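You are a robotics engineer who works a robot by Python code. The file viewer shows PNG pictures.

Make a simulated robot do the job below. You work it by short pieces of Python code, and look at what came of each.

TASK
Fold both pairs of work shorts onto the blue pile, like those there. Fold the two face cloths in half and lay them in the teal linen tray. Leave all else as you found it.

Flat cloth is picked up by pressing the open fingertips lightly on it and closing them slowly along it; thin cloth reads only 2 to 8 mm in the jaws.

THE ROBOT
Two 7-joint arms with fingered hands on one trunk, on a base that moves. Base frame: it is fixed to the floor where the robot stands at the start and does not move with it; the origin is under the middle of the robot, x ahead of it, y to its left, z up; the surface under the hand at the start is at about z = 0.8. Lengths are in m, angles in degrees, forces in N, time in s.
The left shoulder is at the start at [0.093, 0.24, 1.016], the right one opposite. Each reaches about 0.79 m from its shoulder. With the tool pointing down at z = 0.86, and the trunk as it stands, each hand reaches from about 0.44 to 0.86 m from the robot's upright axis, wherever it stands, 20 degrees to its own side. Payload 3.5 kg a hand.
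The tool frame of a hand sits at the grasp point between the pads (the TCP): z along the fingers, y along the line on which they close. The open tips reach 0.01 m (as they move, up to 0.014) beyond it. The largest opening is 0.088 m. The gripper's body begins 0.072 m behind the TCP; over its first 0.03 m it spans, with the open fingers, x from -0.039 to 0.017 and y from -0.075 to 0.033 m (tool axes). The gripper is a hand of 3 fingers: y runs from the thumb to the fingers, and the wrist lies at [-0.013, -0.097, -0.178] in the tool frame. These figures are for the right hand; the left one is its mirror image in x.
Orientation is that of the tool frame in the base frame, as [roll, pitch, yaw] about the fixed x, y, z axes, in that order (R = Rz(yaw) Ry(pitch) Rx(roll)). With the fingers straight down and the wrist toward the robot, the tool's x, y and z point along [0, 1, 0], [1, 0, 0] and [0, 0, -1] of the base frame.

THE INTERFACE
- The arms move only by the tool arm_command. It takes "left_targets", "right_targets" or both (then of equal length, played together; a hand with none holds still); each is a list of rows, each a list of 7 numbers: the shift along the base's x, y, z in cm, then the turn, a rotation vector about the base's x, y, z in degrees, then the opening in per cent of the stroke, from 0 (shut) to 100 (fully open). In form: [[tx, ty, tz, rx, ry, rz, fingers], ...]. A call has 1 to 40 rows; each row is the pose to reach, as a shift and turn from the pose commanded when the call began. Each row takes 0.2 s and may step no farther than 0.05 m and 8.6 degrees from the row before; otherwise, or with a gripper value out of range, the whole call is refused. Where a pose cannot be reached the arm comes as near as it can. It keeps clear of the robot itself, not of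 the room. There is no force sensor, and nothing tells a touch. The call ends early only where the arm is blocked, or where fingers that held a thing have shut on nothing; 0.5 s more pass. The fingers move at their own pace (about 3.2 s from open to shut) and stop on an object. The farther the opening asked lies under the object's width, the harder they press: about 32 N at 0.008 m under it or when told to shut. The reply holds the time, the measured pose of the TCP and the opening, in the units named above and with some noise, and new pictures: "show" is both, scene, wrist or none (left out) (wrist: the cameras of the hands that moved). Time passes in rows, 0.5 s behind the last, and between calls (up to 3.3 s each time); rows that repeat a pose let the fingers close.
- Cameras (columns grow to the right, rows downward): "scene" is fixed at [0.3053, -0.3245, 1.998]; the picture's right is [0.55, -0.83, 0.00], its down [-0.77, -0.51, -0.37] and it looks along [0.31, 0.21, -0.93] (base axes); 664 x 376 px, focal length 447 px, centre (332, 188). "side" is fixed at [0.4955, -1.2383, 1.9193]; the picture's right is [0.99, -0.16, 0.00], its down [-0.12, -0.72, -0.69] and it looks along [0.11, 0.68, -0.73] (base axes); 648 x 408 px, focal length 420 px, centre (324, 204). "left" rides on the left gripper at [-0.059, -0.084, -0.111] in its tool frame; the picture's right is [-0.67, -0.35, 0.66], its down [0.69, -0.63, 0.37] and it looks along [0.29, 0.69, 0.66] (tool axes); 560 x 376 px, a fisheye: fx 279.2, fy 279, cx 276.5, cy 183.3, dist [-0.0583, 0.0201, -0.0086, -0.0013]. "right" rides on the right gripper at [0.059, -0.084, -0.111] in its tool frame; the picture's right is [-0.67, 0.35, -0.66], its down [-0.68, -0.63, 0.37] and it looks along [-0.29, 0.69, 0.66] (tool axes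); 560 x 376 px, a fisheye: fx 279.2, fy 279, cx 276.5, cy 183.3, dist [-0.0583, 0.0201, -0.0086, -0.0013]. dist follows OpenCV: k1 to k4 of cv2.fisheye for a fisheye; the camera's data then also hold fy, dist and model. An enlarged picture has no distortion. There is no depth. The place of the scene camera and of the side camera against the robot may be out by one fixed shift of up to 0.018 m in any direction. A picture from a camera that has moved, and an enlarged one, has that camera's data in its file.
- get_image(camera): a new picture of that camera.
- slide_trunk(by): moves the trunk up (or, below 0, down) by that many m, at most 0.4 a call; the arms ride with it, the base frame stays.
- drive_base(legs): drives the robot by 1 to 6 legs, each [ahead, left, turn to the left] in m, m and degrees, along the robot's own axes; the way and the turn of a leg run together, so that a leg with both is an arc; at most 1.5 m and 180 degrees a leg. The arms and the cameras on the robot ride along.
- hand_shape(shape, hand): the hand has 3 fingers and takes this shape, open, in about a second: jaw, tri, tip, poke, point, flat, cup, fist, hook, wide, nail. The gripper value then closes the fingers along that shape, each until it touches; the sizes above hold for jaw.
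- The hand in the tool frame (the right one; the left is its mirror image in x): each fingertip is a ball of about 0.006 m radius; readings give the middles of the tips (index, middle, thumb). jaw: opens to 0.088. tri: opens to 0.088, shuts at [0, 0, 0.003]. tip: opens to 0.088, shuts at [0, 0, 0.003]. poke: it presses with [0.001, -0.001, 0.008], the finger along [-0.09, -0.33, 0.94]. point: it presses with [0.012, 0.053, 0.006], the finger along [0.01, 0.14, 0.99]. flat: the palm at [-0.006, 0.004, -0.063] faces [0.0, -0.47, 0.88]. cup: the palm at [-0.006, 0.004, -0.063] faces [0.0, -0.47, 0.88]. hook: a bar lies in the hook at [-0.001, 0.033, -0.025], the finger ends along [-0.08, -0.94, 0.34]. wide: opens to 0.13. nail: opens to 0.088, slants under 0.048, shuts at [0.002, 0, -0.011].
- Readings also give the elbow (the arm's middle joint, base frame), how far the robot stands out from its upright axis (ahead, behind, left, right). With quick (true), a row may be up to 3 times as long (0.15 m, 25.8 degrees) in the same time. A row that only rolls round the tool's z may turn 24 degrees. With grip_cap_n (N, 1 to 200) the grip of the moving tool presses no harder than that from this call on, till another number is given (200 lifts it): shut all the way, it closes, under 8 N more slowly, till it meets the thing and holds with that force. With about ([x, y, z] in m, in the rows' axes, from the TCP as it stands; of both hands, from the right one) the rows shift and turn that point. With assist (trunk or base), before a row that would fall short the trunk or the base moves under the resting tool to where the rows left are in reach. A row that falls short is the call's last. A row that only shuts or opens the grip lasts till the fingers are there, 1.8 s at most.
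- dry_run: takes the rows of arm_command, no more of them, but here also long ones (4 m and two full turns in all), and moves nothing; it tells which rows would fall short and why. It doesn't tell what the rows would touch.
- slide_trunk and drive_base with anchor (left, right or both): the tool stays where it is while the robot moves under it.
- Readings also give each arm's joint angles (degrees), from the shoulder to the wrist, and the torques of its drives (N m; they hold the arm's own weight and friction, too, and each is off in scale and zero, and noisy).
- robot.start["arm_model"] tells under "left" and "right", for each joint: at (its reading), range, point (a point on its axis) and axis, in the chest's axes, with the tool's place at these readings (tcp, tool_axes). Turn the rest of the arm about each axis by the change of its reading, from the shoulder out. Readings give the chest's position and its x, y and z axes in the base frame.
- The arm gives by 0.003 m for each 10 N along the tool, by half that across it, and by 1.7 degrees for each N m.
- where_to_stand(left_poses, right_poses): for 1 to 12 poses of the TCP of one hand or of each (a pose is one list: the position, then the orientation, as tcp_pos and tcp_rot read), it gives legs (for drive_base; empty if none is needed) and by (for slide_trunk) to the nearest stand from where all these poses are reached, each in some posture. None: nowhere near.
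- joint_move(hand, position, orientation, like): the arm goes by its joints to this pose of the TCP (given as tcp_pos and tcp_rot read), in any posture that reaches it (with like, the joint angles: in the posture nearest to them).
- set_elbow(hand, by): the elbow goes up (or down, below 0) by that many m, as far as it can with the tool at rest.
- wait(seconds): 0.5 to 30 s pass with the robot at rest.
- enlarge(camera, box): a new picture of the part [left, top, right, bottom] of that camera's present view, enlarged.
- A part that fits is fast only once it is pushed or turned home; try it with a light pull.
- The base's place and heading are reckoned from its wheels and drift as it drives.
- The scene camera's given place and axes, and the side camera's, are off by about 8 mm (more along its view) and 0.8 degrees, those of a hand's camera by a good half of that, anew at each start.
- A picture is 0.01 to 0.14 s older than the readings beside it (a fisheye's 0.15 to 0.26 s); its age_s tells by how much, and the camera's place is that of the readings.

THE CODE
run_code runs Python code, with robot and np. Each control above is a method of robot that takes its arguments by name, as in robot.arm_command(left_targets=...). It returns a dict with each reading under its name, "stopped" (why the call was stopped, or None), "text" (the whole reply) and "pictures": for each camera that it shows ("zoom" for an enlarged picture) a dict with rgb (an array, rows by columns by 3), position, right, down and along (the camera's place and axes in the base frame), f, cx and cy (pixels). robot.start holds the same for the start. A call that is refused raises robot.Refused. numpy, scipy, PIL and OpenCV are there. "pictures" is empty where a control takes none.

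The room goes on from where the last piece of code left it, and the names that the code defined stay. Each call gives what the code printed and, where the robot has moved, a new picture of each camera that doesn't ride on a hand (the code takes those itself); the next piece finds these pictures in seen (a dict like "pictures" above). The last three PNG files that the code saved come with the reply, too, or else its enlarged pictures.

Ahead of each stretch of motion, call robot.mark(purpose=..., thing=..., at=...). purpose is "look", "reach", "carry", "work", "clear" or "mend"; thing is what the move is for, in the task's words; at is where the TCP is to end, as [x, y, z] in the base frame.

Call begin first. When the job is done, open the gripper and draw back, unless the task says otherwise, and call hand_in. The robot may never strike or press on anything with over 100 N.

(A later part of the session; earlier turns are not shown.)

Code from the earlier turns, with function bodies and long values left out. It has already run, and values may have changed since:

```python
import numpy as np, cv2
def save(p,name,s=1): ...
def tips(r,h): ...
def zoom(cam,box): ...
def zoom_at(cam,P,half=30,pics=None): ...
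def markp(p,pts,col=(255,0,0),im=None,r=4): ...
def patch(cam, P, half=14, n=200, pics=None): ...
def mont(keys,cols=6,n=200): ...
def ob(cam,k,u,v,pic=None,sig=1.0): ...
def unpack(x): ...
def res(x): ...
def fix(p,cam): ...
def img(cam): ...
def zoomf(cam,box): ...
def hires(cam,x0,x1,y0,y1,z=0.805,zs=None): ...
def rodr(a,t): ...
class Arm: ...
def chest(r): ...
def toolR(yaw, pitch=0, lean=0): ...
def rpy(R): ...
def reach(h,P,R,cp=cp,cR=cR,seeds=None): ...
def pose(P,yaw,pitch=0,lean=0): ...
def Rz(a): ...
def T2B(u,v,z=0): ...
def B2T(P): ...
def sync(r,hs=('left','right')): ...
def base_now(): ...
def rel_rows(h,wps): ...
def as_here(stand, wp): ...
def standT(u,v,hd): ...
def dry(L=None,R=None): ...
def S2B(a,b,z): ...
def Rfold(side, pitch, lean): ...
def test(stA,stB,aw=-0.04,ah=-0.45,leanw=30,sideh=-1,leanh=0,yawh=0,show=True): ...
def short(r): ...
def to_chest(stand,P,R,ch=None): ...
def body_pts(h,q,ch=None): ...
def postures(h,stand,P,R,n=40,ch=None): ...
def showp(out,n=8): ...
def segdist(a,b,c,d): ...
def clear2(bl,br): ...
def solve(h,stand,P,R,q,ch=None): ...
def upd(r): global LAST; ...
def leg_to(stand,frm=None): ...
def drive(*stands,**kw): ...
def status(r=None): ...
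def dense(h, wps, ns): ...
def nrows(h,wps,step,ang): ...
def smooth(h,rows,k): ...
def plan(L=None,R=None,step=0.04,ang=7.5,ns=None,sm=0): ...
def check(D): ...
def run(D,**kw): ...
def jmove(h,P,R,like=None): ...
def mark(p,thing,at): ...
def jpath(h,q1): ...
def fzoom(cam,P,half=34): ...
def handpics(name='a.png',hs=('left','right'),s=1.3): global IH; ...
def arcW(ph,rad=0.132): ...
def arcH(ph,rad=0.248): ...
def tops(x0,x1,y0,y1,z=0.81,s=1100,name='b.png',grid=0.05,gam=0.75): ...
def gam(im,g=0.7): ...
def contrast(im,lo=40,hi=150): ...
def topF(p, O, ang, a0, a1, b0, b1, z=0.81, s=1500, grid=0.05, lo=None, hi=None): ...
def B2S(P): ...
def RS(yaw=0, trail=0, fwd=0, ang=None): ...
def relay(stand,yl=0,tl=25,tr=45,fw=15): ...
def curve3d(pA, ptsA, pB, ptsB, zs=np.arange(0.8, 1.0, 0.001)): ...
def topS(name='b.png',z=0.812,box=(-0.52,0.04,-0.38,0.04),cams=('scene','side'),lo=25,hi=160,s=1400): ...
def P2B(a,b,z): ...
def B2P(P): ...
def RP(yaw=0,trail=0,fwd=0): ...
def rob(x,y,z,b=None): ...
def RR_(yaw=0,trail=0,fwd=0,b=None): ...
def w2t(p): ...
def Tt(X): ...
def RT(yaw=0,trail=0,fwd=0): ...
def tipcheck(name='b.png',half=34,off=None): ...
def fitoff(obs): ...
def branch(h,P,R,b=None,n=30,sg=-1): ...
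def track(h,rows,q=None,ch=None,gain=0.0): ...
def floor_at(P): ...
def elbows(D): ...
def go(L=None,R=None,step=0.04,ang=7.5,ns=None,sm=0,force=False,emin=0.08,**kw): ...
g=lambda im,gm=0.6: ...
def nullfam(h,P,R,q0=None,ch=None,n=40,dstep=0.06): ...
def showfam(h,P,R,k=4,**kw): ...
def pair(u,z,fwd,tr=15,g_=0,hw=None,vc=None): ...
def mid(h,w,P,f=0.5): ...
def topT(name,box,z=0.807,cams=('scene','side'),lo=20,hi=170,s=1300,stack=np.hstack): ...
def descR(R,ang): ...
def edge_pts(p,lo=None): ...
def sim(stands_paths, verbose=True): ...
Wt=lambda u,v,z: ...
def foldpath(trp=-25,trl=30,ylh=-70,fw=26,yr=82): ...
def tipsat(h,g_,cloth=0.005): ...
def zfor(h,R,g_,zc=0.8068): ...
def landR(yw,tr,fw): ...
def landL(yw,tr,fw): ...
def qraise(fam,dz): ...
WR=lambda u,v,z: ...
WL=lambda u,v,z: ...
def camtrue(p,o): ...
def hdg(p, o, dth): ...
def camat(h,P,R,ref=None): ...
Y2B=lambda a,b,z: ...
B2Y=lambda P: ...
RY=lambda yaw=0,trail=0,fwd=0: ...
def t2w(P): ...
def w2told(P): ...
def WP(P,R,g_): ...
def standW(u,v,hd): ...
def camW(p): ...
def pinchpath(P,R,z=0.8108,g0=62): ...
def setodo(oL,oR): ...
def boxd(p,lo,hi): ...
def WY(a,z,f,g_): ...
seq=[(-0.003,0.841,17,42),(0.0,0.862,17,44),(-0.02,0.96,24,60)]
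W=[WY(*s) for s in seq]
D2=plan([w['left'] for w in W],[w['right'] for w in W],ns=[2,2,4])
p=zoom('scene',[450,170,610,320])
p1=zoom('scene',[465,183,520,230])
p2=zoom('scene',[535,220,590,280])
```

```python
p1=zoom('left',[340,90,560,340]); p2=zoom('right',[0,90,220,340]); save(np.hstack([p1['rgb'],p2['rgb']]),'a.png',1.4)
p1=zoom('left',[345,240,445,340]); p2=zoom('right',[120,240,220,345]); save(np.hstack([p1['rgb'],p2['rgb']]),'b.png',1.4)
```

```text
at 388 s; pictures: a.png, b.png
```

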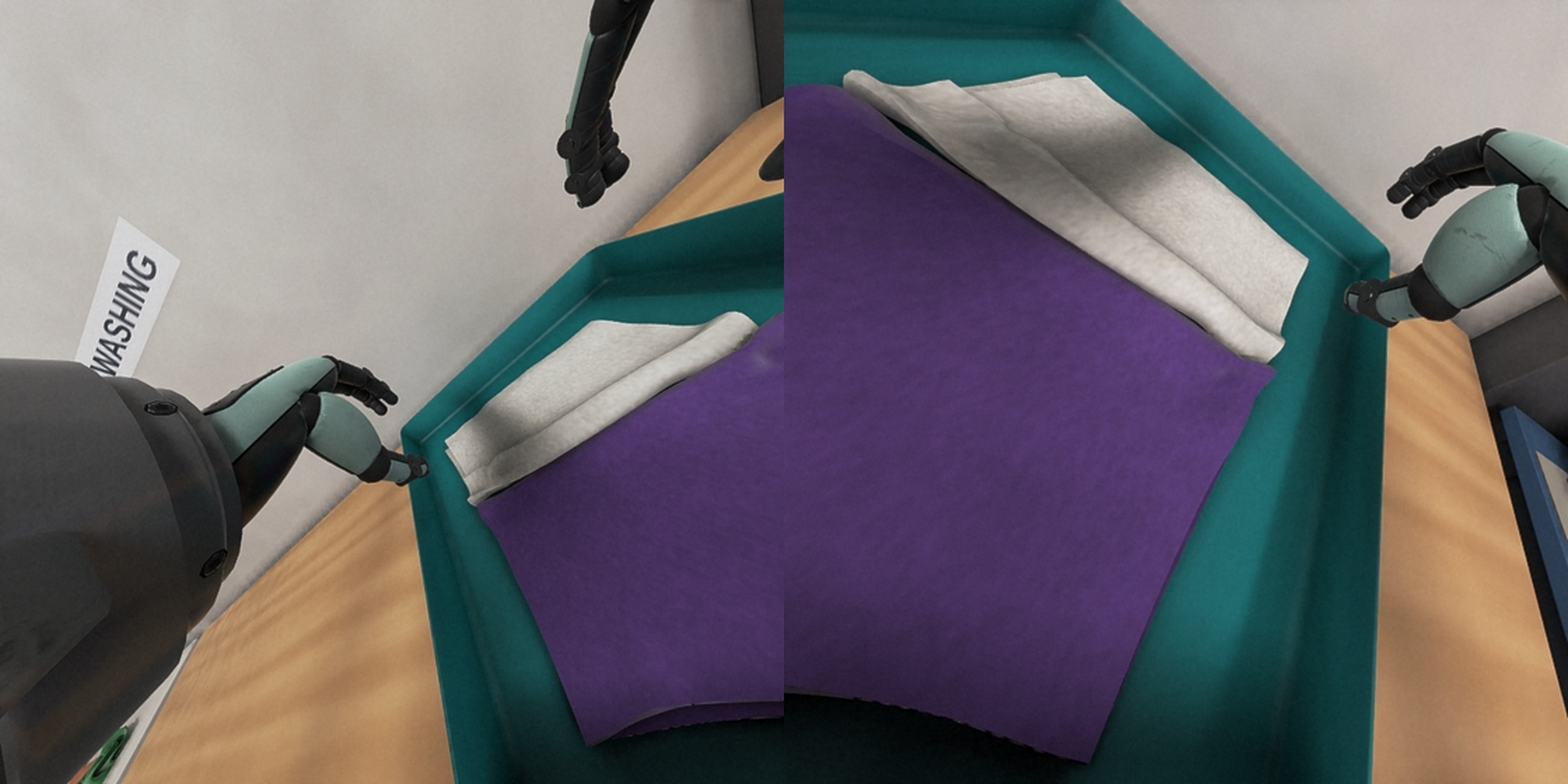

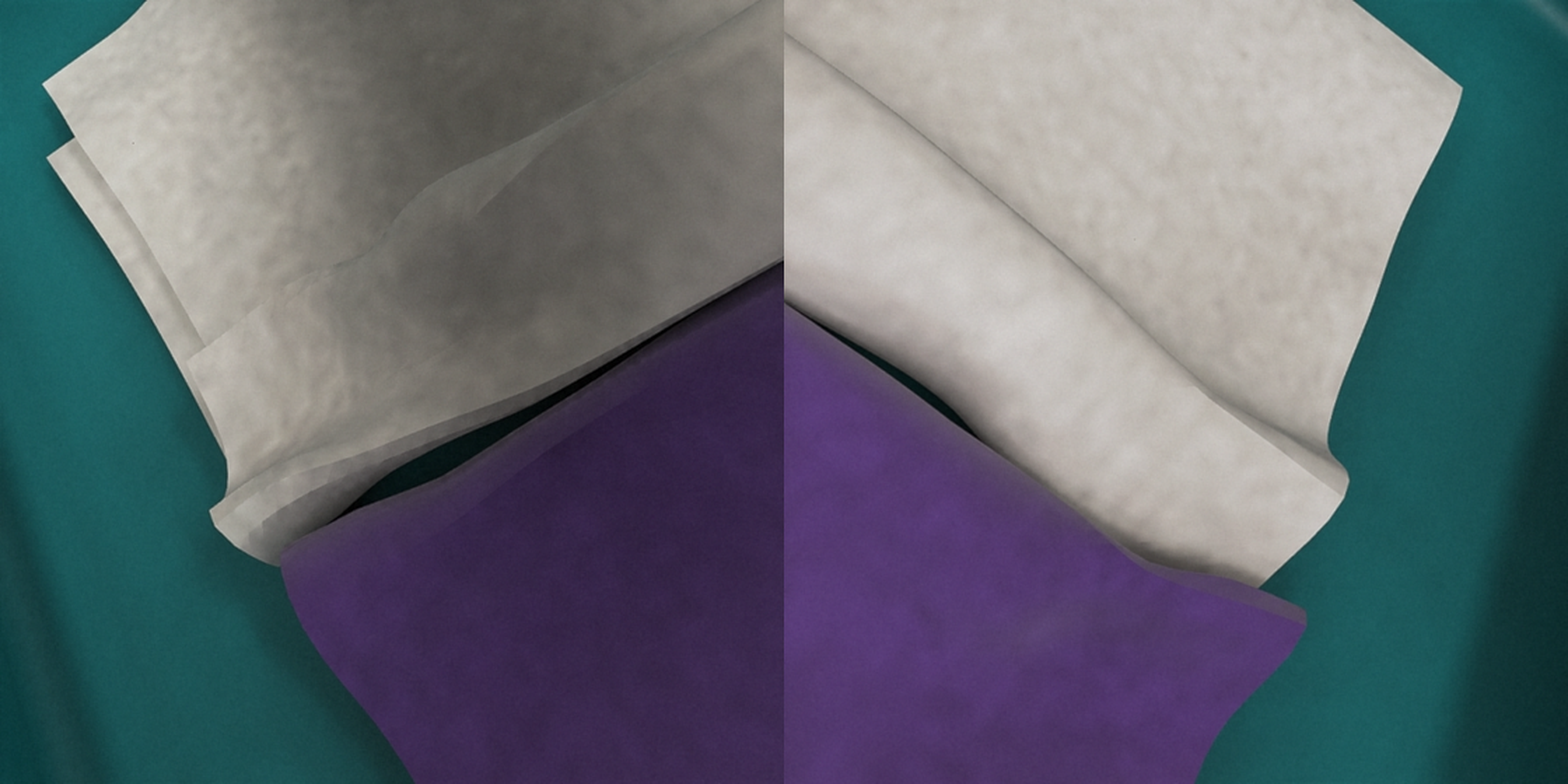

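```python
def ray_(p,u,v):
    d=np.array(p['along'])+np.array(p['right'])*(u-p['cx'])/p['f']+np.array(p['down'])*(v-p['cy'])/p['f']; return np.array(p['position']),d/np.linalg.norm(d)
def tri_(obs):
    A=np.zeros((3,3));b=np.zeros(3);rs=[ray_(*o) for o in obs]
    for o,d in rs: M=np.eye(3)-np.outer(d,d);A+=M;b+=M@o
    X=np.linalg.solve(A,b); return X,[np.linalg.norm(np.cross(X-o,d)) for o,d in rs]
s1=zoomf('side',[395,295,445,330]); s2=zoomf('side',[378,232,428,267]); c1=zoomf('scene',[465,183,520,230]); c2=zoomf('scene',[535,220,590,280])
k=1.3
for n,o in {'ridge right':[(s1,425/k,328/k),(c2,487/k,(857-489)/k)],'fold tip left':[(s2,185/k,(747-530)/k),(c1,243/k,410/k)],'pleat left':[(s2,305/k,(753-530)/k),(c1,310/k,341/k)],'top corner left':[(s2,675/k,(685-530)/k),(c1,382/k,67/k)],'bottom corner left':[(s2,595/k,(680-530)/k),(c1,330/k,103/k)],'purple fold right':[(s1,362/k,375/k),(c2,476/k,(903-489)/k)]}.items():
    X,e=tri_(o); print(n,np.round(B2Y(X),4),round(X[2],4),np.round(e,4))
```

```text
ridge right [-0.0109 -0.1198  0.8341] 0.8341 [0. 0.]
fold tip left [-0.0114  0.1399  0.8274] 0.8274 [0.0007 0.0007]
pleat left [0.013  0.1312 0.829 ] 0.829 [0.0001 0.0001]
top corner left [0.1031 0.1383 0.8138] 0.8138 [0.0004 0.0004]
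bottom corner left [0.0887 0.1467 0.8099] 0.8099 [0.0004 0.0004]
purple fold right [-0.0241 -0.1232  0.8283] 0.8283 [0.0003 0.0003]
at 388 s; pictures: 918_zoom.png, 919_zoom.png, 920_zoom.png
```

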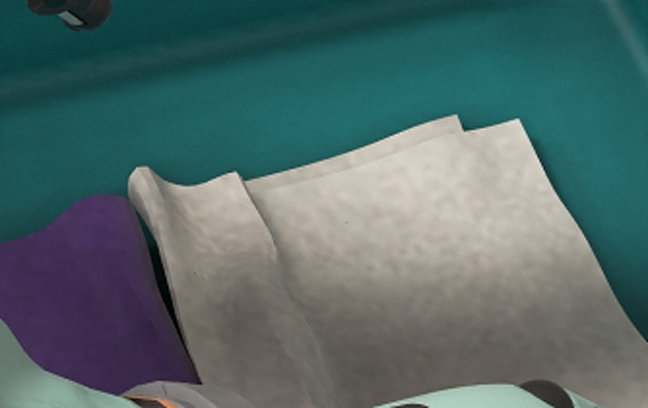

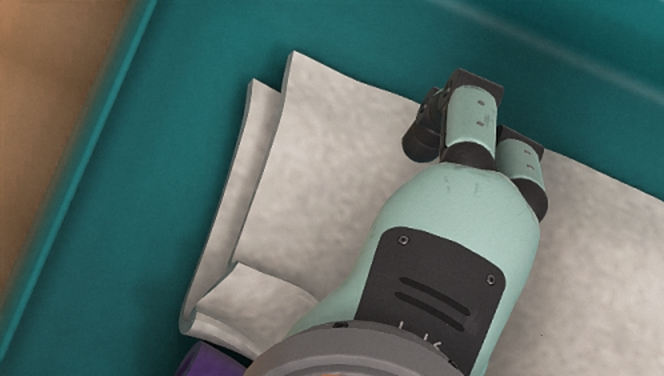

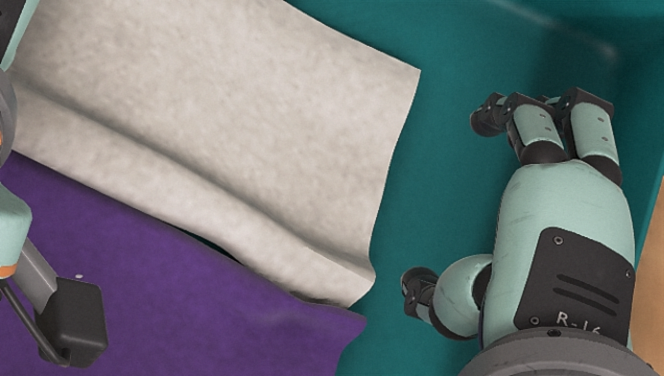

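```python
u,z,f=0.55,1.05,45
Lw=[WP(T2B(u+0.10,-0.52,z-0.02),RY(0,0,f-10),85),WP(T2B(u,-0.43,z),RY(0,0,f),100)]
Rw=[WP(T2B(u+0.10,-0.87,z-0.02),RY(0,0,f-10),85),WP(T2B(u,-0.95,z),RY(0,0,f),100)]
D3=plan(Lw,Rw,sm=1); print(check(D3),elbows(D3))
mark('clear','face cloths and linen tray',D3['right'][-1][0])
r=run(D3); status()
topT('b.png',(0.55,0.98,-0.97,-0.46),z=0.812,s=1300,lo=0,hi=220)
p=zoom('side',[225,205,505,385]); save(p['rgb'],'a.png',1.8)
p=zoom('scene',[390,150,664,376]); save(p['rgb'],'c.png',1.8)
```

```text
OK {'left': (np.float64(0.207), np.float64(0.198), [62.0, 98.0, -26.0, 137.0, 50.0, -74.0, 102.0]), 'right': (np.float64(0.194), np.float64(0.198), [64.0, 82.0, -23.0, 134.0, 52.0, -85.0, 95.0])}
left [0.5849, -0.3919, 1.0527] err [-3.2 -1.1  2.7] w 0.0829 q [63.1, 98.1, -25.4, 138.1, 52.1, -74.9, 101.9] elb [0.222, -0.152, 1.081]
right [0.6198, -0.9108, 1.0525] err [-3.2 -1.1  2.5] w 0.0829 q [63.8, 84.1, -21.8, 134.7, 53.7, -84.4, 95.2] elb [0.302, -1.178, 1.03]
chest [0.0967, -0.6766, 1.0264] t 391.0
at 391 s; pictures: scene, side, b.png, a.png, c.png
```

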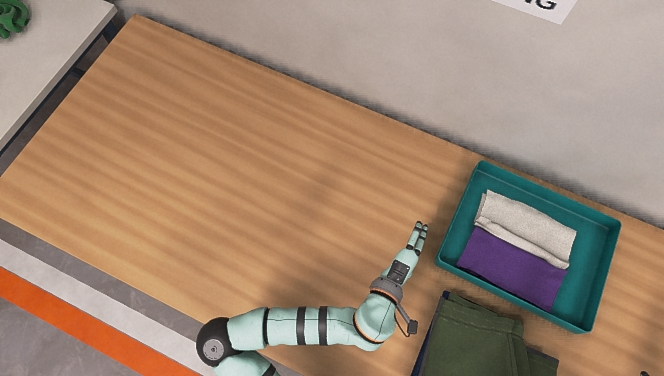

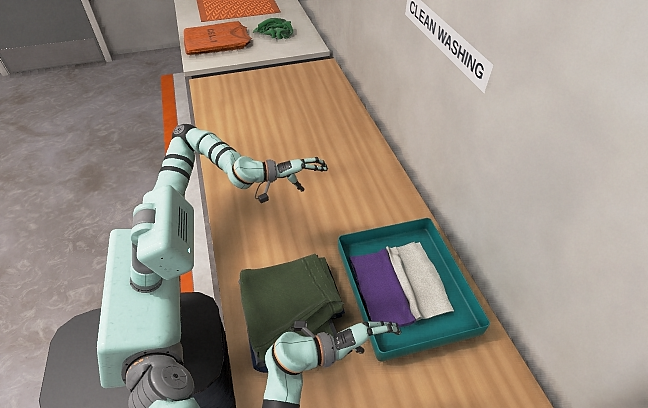

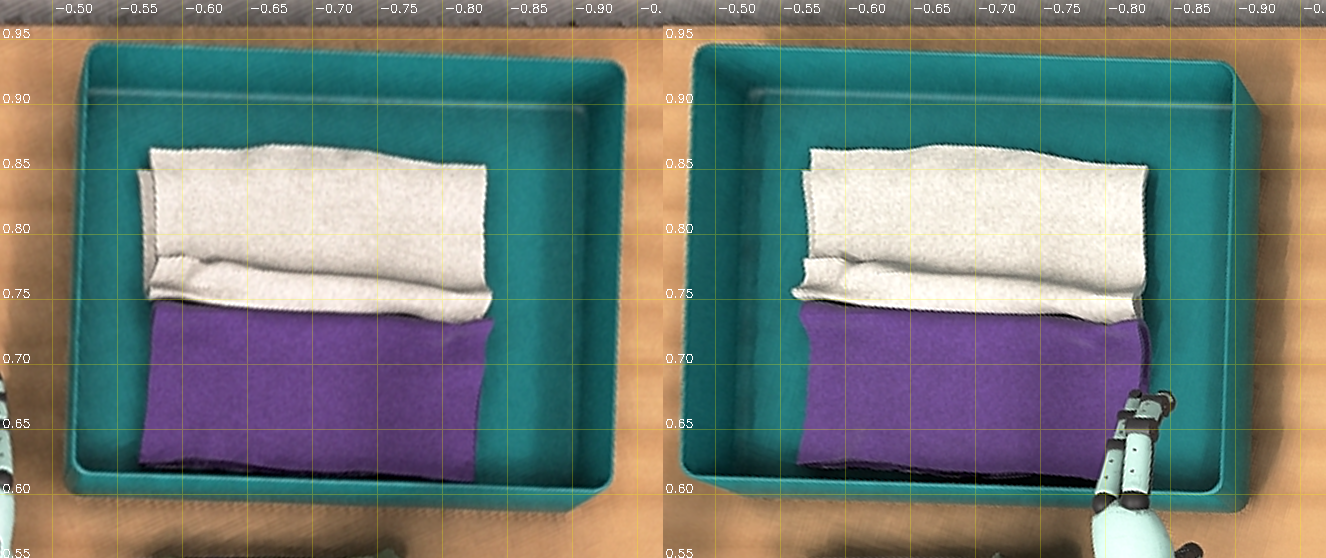

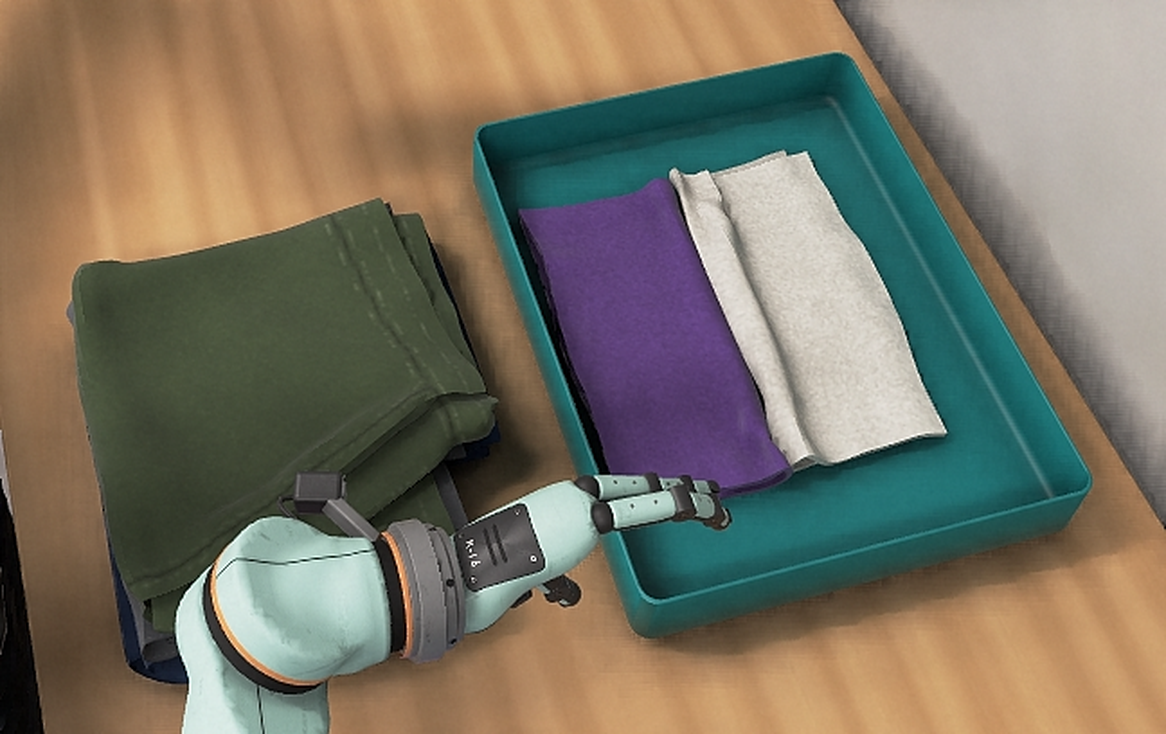

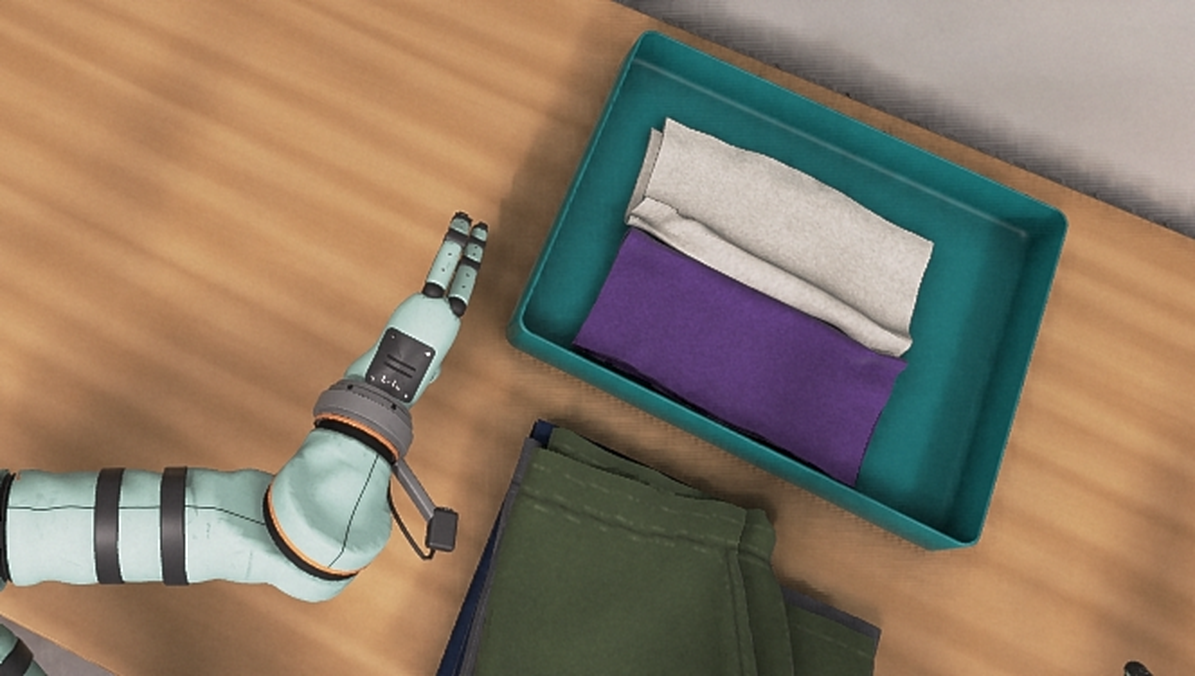

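```python
st=robot.start['pictures']
now={c:img(c) for c in ('scene','side')}
save(np.vstack([np.hstack([st['side']['rgb'],now['side']['rgb']]),np.hstack([st['scene']['rgb'][:,:648],now['scene']['rgb'][:,:648]])]),'a.png',1.2)
handpics('b.png',s=1.4)
```

```text
at 391 s; pictures: a.png, b.png
```

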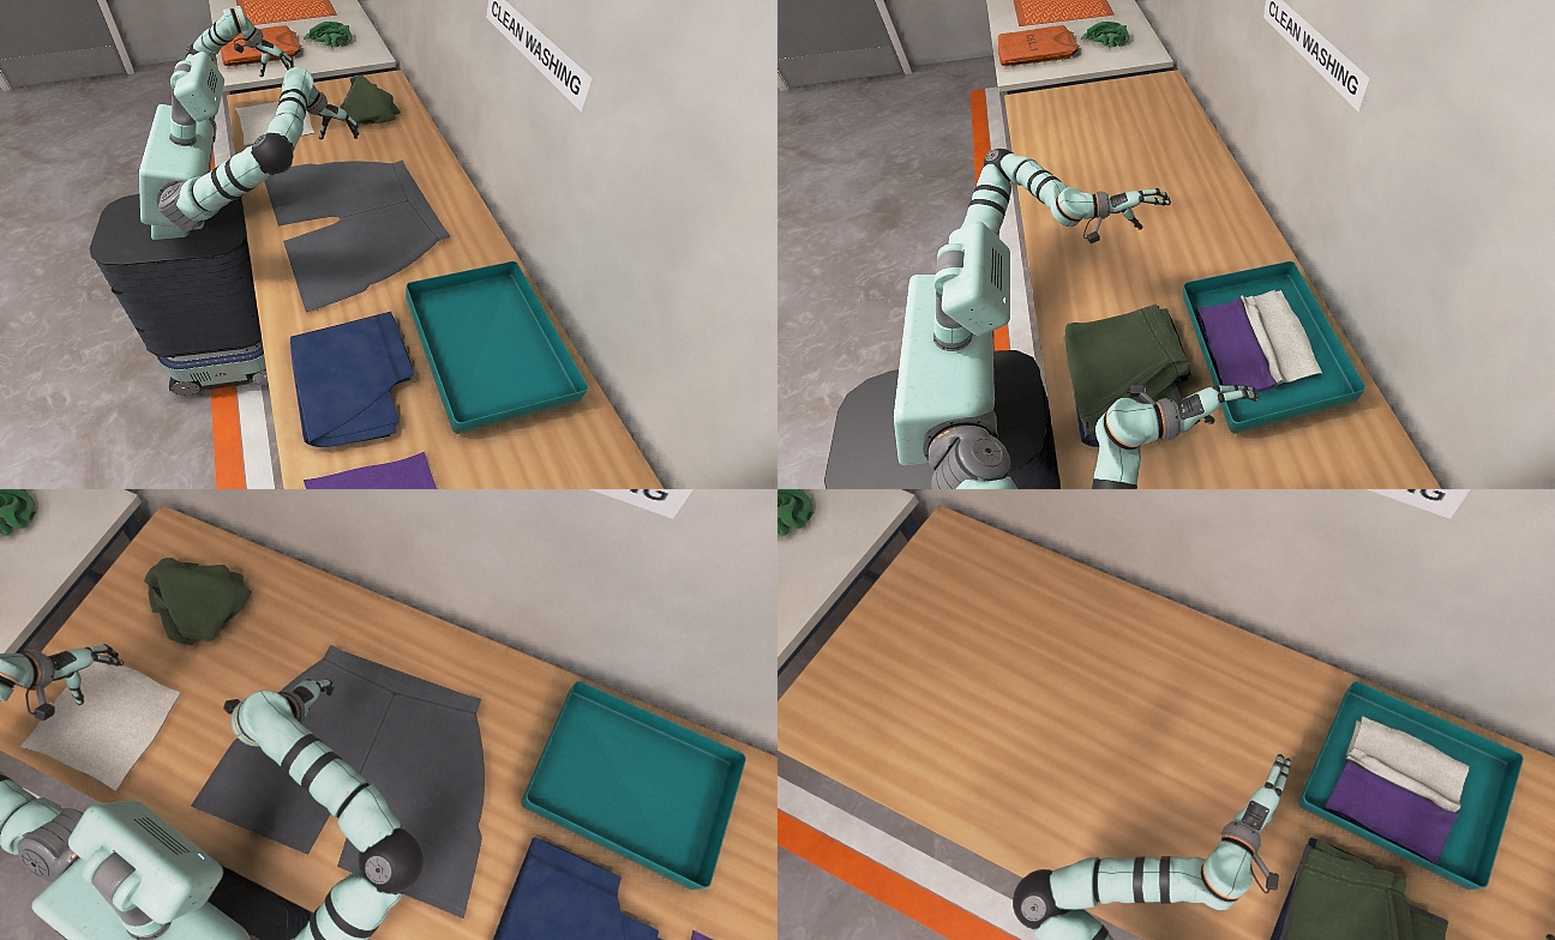

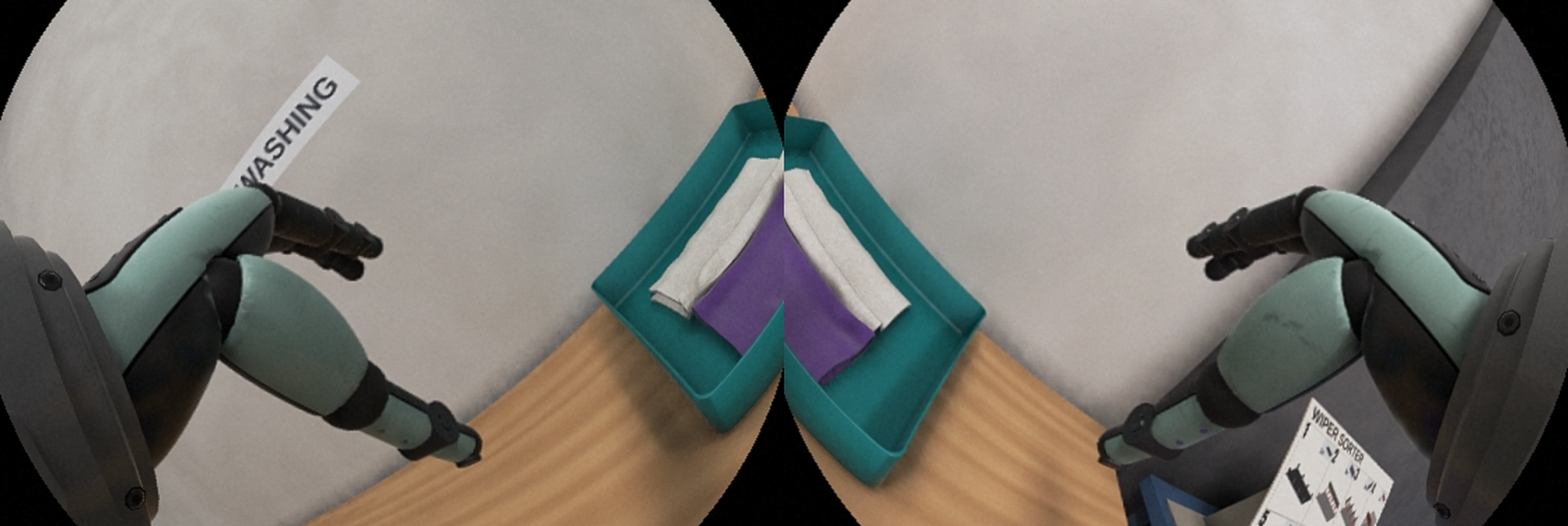

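Request:
hand_in()

```text
Handed in.
```

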